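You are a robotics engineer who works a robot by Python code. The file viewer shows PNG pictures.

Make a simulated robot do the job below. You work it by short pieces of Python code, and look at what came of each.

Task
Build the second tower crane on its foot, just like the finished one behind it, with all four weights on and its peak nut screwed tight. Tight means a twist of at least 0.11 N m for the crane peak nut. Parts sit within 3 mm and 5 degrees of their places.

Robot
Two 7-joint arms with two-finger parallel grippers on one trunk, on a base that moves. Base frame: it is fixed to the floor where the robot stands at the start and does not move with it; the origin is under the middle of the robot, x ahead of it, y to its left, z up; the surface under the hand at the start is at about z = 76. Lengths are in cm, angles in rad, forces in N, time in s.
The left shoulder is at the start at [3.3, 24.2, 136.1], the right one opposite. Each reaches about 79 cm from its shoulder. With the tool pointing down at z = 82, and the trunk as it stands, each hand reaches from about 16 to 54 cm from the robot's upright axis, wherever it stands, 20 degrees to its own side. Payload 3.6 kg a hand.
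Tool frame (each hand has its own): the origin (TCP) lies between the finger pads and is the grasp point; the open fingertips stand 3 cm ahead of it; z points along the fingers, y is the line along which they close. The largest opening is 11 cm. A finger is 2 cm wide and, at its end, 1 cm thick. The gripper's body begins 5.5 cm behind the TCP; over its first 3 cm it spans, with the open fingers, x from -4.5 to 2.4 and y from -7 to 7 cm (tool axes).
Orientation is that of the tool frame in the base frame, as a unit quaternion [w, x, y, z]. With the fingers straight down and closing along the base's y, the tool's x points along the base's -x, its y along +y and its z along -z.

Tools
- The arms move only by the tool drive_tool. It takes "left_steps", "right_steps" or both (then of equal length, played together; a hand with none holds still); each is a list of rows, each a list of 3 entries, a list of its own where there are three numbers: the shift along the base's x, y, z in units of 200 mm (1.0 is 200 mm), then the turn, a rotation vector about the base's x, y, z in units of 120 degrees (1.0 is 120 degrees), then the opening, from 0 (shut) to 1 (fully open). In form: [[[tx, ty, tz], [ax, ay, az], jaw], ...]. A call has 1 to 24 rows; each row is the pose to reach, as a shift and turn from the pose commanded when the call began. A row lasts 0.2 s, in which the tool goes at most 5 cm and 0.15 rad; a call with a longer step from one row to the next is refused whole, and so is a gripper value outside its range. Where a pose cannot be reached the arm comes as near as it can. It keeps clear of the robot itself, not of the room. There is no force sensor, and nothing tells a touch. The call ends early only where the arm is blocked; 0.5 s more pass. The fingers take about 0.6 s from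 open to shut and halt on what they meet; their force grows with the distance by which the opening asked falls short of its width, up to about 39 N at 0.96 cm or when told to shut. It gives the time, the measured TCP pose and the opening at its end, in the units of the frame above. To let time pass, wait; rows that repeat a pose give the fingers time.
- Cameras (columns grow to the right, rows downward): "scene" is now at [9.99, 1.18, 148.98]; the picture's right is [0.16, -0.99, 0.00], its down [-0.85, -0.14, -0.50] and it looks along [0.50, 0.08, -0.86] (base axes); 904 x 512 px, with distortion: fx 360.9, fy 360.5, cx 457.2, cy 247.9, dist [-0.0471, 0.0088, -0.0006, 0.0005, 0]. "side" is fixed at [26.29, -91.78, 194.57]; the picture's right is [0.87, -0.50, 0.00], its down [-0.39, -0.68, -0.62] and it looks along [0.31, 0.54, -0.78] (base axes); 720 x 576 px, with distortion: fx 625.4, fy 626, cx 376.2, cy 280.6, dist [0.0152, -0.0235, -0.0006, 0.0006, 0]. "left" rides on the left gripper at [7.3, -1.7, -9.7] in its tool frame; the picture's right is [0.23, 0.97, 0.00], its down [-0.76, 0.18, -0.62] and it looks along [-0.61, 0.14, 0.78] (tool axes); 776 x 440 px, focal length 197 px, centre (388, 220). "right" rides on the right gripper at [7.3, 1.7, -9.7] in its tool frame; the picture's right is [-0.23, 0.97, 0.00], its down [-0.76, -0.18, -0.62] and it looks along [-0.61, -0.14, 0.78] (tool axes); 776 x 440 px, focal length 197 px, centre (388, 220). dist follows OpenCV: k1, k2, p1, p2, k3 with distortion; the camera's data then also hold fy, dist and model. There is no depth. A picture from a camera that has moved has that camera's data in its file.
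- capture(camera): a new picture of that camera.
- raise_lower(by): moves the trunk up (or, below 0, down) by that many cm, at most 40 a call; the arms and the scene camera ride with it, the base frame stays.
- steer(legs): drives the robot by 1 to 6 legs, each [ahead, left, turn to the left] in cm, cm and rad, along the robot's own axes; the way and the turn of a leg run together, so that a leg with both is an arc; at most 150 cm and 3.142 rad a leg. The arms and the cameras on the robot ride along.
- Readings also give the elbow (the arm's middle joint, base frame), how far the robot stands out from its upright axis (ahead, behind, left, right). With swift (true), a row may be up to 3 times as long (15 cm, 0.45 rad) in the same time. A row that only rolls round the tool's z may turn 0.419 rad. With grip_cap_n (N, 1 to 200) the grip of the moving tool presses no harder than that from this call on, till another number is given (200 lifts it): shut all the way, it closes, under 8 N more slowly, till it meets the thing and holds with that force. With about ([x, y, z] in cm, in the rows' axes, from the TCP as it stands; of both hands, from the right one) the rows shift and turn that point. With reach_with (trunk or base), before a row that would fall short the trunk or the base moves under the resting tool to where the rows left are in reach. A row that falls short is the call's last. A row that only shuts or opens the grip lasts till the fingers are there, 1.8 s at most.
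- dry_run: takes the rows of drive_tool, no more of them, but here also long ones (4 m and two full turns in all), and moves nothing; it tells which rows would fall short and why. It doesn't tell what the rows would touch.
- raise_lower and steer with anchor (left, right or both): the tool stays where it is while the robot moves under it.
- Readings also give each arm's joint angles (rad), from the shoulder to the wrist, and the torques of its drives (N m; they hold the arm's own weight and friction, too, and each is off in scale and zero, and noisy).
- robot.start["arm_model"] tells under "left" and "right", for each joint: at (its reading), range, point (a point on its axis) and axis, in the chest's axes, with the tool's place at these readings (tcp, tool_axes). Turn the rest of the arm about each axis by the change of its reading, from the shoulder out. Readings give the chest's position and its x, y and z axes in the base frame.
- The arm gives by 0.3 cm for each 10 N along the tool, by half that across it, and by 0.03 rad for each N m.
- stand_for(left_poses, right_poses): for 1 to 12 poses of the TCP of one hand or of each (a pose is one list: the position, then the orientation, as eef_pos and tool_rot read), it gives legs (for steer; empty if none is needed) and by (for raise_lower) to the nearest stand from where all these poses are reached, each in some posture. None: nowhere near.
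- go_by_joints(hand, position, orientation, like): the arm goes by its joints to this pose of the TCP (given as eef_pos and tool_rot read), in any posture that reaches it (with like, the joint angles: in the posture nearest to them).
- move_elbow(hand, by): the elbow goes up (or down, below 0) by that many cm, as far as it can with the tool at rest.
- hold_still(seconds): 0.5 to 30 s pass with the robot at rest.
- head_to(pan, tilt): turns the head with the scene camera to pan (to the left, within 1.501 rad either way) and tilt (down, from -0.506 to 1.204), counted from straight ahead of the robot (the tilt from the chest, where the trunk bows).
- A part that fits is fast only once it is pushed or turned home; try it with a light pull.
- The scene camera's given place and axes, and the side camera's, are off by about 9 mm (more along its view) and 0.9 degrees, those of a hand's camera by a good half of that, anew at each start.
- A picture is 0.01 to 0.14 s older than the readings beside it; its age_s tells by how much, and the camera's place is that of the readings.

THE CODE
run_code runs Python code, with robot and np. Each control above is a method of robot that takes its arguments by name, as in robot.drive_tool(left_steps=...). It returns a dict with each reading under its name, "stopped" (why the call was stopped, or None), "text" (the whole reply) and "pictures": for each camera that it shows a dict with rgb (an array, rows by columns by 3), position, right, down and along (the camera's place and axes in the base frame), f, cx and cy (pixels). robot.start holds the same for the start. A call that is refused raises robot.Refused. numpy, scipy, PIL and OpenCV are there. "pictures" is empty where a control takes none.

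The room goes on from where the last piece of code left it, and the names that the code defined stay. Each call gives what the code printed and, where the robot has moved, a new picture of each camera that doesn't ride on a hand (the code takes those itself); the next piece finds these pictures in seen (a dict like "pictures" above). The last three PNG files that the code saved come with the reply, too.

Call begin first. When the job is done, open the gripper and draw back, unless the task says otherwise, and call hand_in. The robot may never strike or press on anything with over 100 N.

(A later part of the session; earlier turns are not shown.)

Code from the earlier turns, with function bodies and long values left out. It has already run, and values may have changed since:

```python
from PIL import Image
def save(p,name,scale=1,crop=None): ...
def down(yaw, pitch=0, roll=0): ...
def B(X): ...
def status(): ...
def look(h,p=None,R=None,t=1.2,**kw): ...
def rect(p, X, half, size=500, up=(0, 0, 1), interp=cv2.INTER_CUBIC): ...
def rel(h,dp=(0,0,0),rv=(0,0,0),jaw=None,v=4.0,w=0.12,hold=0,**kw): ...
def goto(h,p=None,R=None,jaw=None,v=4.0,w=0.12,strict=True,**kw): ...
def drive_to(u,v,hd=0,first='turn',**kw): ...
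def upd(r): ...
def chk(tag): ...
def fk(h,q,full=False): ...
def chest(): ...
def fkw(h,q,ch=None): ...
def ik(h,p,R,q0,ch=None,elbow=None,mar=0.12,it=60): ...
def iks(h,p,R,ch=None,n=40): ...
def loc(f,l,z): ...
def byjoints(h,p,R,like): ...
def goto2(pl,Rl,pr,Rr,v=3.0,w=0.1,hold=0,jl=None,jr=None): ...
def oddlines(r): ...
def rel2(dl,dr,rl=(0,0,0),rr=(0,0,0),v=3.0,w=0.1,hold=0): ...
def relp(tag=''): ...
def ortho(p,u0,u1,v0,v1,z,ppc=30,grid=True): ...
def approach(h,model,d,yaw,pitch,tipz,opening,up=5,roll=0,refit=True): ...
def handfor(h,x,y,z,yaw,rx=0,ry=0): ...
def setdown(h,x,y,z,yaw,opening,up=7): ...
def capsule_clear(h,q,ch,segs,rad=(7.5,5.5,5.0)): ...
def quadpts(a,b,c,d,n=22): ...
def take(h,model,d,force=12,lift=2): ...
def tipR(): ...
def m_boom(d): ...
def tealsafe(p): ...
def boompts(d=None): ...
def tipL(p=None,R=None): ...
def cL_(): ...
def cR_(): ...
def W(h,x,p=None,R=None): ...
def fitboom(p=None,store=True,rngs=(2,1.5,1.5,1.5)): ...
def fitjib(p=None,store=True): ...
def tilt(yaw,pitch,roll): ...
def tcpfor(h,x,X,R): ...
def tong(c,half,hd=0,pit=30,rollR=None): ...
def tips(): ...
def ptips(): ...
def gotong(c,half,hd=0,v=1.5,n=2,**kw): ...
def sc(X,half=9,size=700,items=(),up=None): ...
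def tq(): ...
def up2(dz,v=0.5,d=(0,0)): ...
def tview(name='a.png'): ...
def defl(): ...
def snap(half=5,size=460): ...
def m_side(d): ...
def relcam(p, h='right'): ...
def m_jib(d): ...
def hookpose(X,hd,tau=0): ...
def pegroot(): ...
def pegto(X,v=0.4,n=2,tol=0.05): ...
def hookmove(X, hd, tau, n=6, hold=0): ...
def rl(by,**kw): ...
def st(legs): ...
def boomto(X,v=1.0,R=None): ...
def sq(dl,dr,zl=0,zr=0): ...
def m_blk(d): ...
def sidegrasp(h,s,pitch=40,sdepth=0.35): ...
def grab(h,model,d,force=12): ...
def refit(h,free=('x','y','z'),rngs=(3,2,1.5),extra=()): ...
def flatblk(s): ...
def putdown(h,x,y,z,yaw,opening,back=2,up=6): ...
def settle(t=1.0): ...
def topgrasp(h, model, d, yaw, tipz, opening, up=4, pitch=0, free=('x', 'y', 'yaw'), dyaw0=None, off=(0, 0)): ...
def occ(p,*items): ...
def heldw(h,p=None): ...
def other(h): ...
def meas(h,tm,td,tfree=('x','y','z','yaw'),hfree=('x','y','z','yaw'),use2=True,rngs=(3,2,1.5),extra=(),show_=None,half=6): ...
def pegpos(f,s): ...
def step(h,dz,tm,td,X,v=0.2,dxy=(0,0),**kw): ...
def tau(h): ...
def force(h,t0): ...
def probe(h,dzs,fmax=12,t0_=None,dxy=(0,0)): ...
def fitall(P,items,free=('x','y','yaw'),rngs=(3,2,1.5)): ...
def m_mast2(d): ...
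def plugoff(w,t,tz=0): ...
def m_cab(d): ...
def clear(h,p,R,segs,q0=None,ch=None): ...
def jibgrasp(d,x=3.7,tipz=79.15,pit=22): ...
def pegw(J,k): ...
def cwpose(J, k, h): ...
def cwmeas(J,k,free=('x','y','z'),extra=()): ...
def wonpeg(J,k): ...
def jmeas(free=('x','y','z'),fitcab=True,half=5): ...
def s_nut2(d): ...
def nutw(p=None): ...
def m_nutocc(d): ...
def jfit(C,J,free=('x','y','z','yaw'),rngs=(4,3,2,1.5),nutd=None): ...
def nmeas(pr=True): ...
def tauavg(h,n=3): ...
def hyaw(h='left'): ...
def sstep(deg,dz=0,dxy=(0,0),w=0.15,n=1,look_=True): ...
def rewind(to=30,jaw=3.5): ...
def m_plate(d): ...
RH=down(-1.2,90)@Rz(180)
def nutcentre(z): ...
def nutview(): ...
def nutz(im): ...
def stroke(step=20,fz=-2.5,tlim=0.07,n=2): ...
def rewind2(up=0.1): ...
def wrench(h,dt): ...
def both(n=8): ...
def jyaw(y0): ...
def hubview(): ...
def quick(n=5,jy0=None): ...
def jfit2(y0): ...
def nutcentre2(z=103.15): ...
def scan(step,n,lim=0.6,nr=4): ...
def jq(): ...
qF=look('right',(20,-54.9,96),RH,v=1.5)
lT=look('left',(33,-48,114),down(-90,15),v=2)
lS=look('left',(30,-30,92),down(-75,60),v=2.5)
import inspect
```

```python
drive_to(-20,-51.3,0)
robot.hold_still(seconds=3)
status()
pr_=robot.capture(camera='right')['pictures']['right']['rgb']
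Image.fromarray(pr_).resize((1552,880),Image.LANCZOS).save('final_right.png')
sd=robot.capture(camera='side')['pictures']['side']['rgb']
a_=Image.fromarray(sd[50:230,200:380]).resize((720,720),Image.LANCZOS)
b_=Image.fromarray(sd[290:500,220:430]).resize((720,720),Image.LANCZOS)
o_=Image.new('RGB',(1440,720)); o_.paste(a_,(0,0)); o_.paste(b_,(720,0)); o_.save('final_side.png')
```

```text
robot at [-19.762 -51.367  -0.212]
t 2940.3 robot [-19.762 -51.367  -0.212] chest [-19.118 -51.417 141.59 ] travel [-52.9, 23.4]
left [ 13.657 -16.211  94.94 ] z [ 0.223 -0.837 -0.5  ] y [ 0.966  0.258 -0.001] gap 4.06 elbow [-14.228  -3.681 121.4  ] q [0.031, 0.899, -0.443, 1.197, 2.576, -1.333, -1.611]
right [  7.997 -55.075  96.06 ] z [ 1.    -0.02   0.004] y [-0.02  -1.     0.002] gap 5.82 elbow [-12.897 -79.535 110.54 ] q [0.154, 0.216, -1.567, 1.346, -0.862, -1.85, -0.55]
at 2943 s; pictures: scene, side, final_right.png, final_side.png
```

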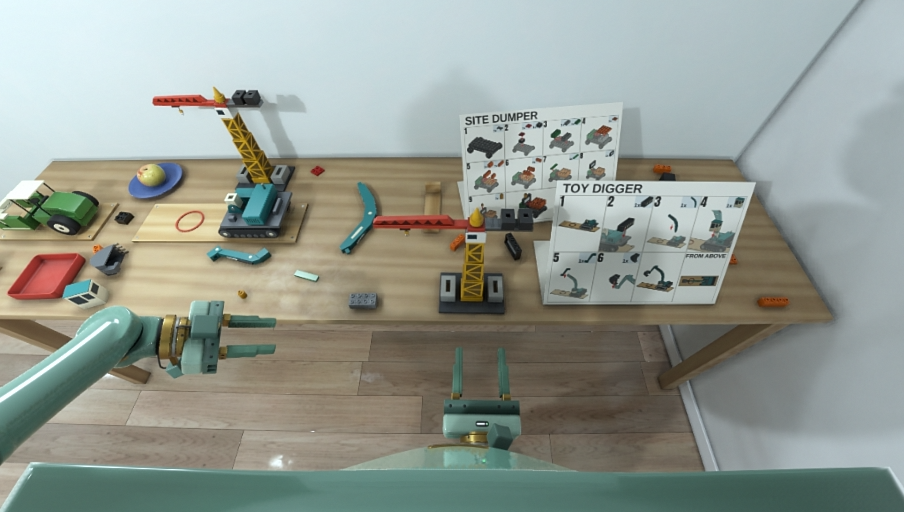

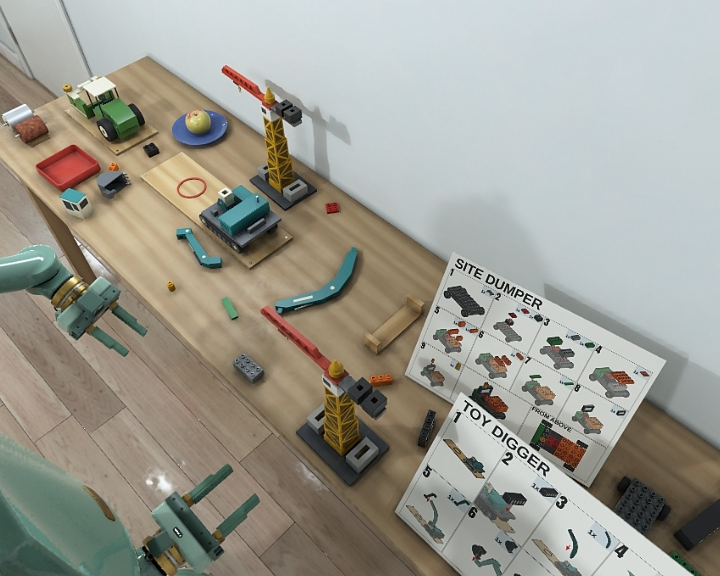

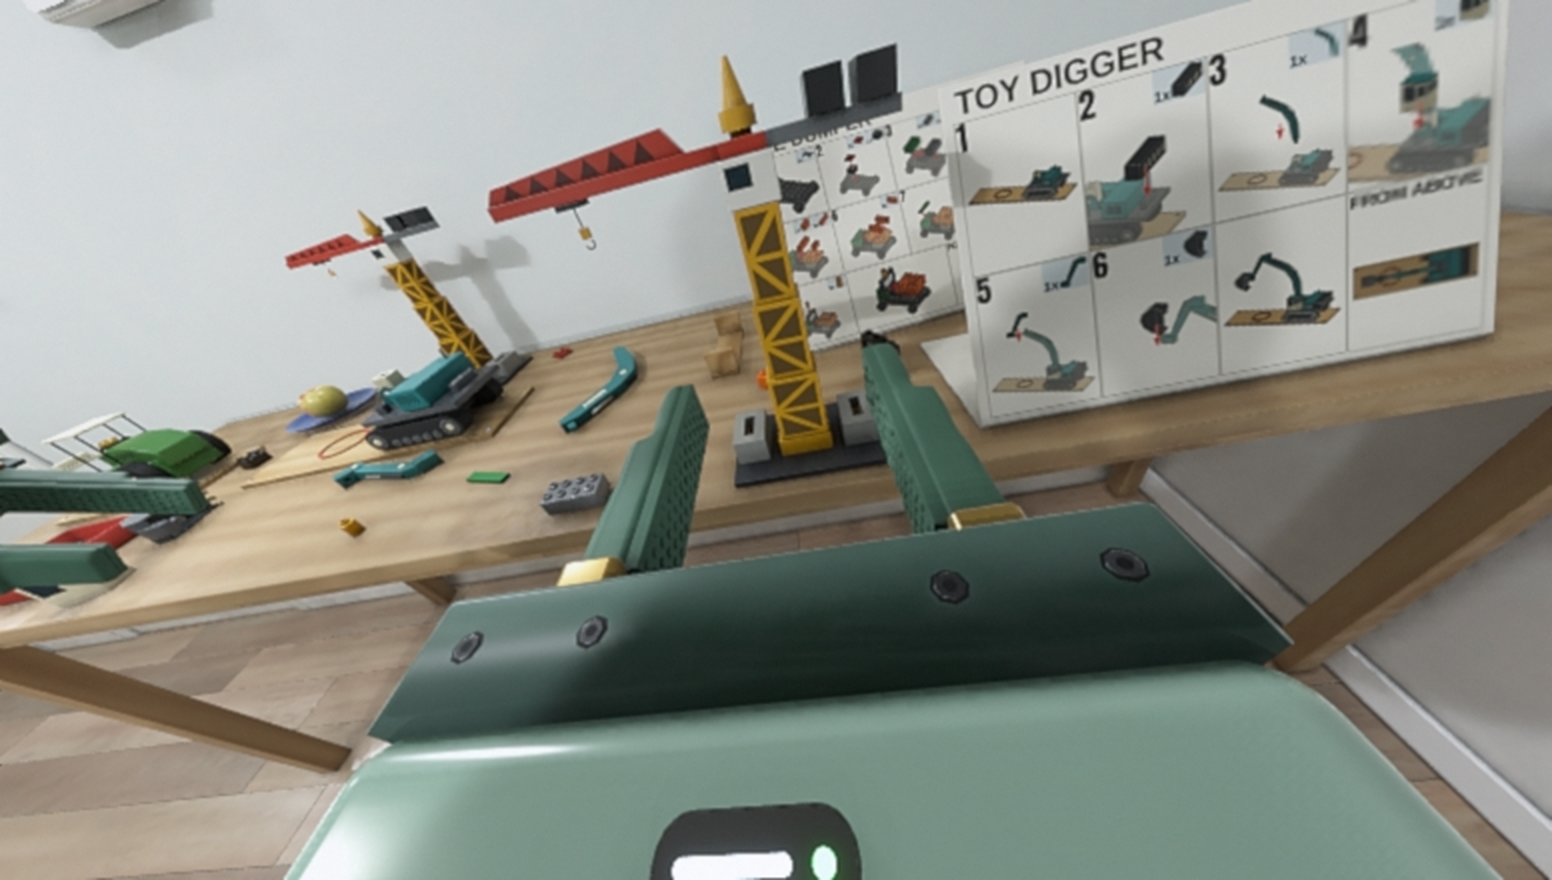

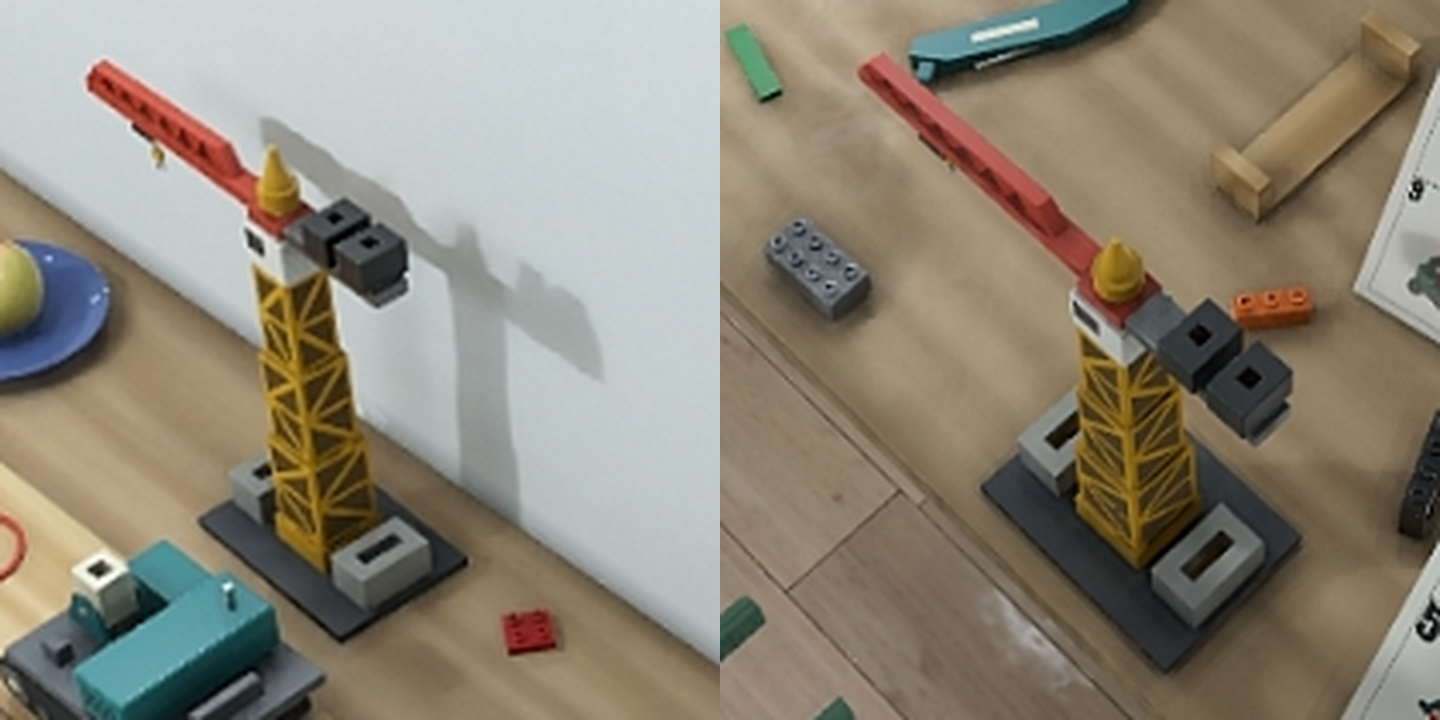

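```python
rows=[[[0,0,0],[0,0,0],1.0]]*3
r=upd(robot.drive_tool(left_steps=rows,right_steps=rows))
print(r['stopped']); status()
```

```text
None
t 2944.4 robot [-19.752 -51.37   -0.212] chest [-19.117 -51.48  141.59 ] travel [-52.9, 23.4]
left [ 13.656 -16.18   94.99 ] z [ 0.222 -0.838 -0.498] y [ 0.966  0.257 -0.001] gap 10.99 elbow [-13.869  -3.738 121.2  ] q [0.033, 0.899, -0.443, 1.196, 2.578, -1.337, -1.609]
right [  8.135 -55.138  96.04 ] z [ 1.    -0.02   0.003] y [-0.02  -1.     0.002] gap 10.97 elbow [-12.943 -79.343 111.07 ] q [0.154, 0.216, -1.567, 1.349, -0.86, -1.85, -0.553]
at 2944 s; pictures: scene, side
```

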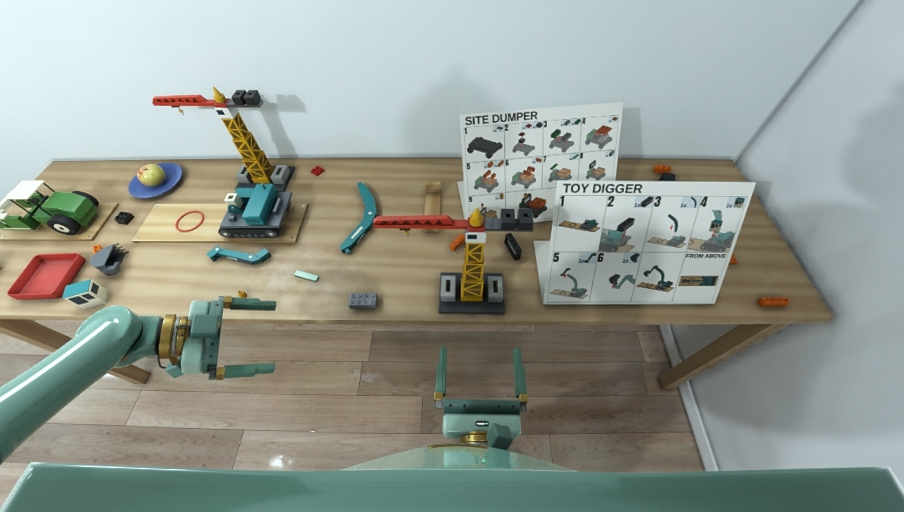

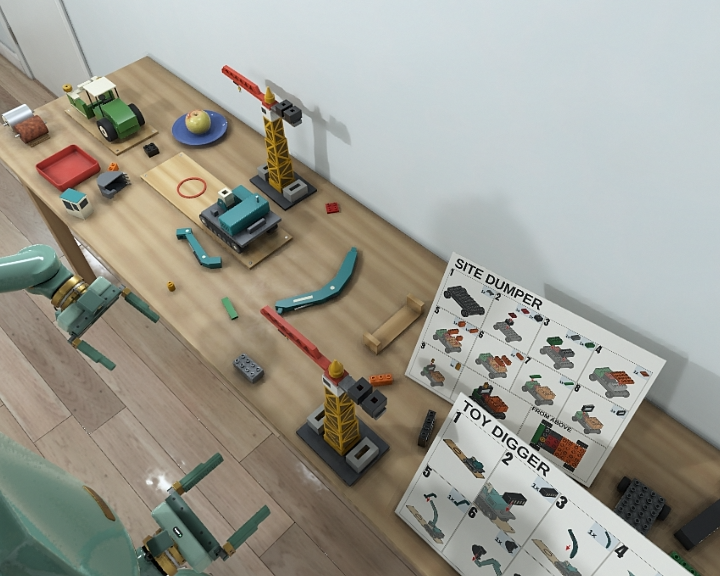

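Request:
hand_in()

```text
Handed in.
```

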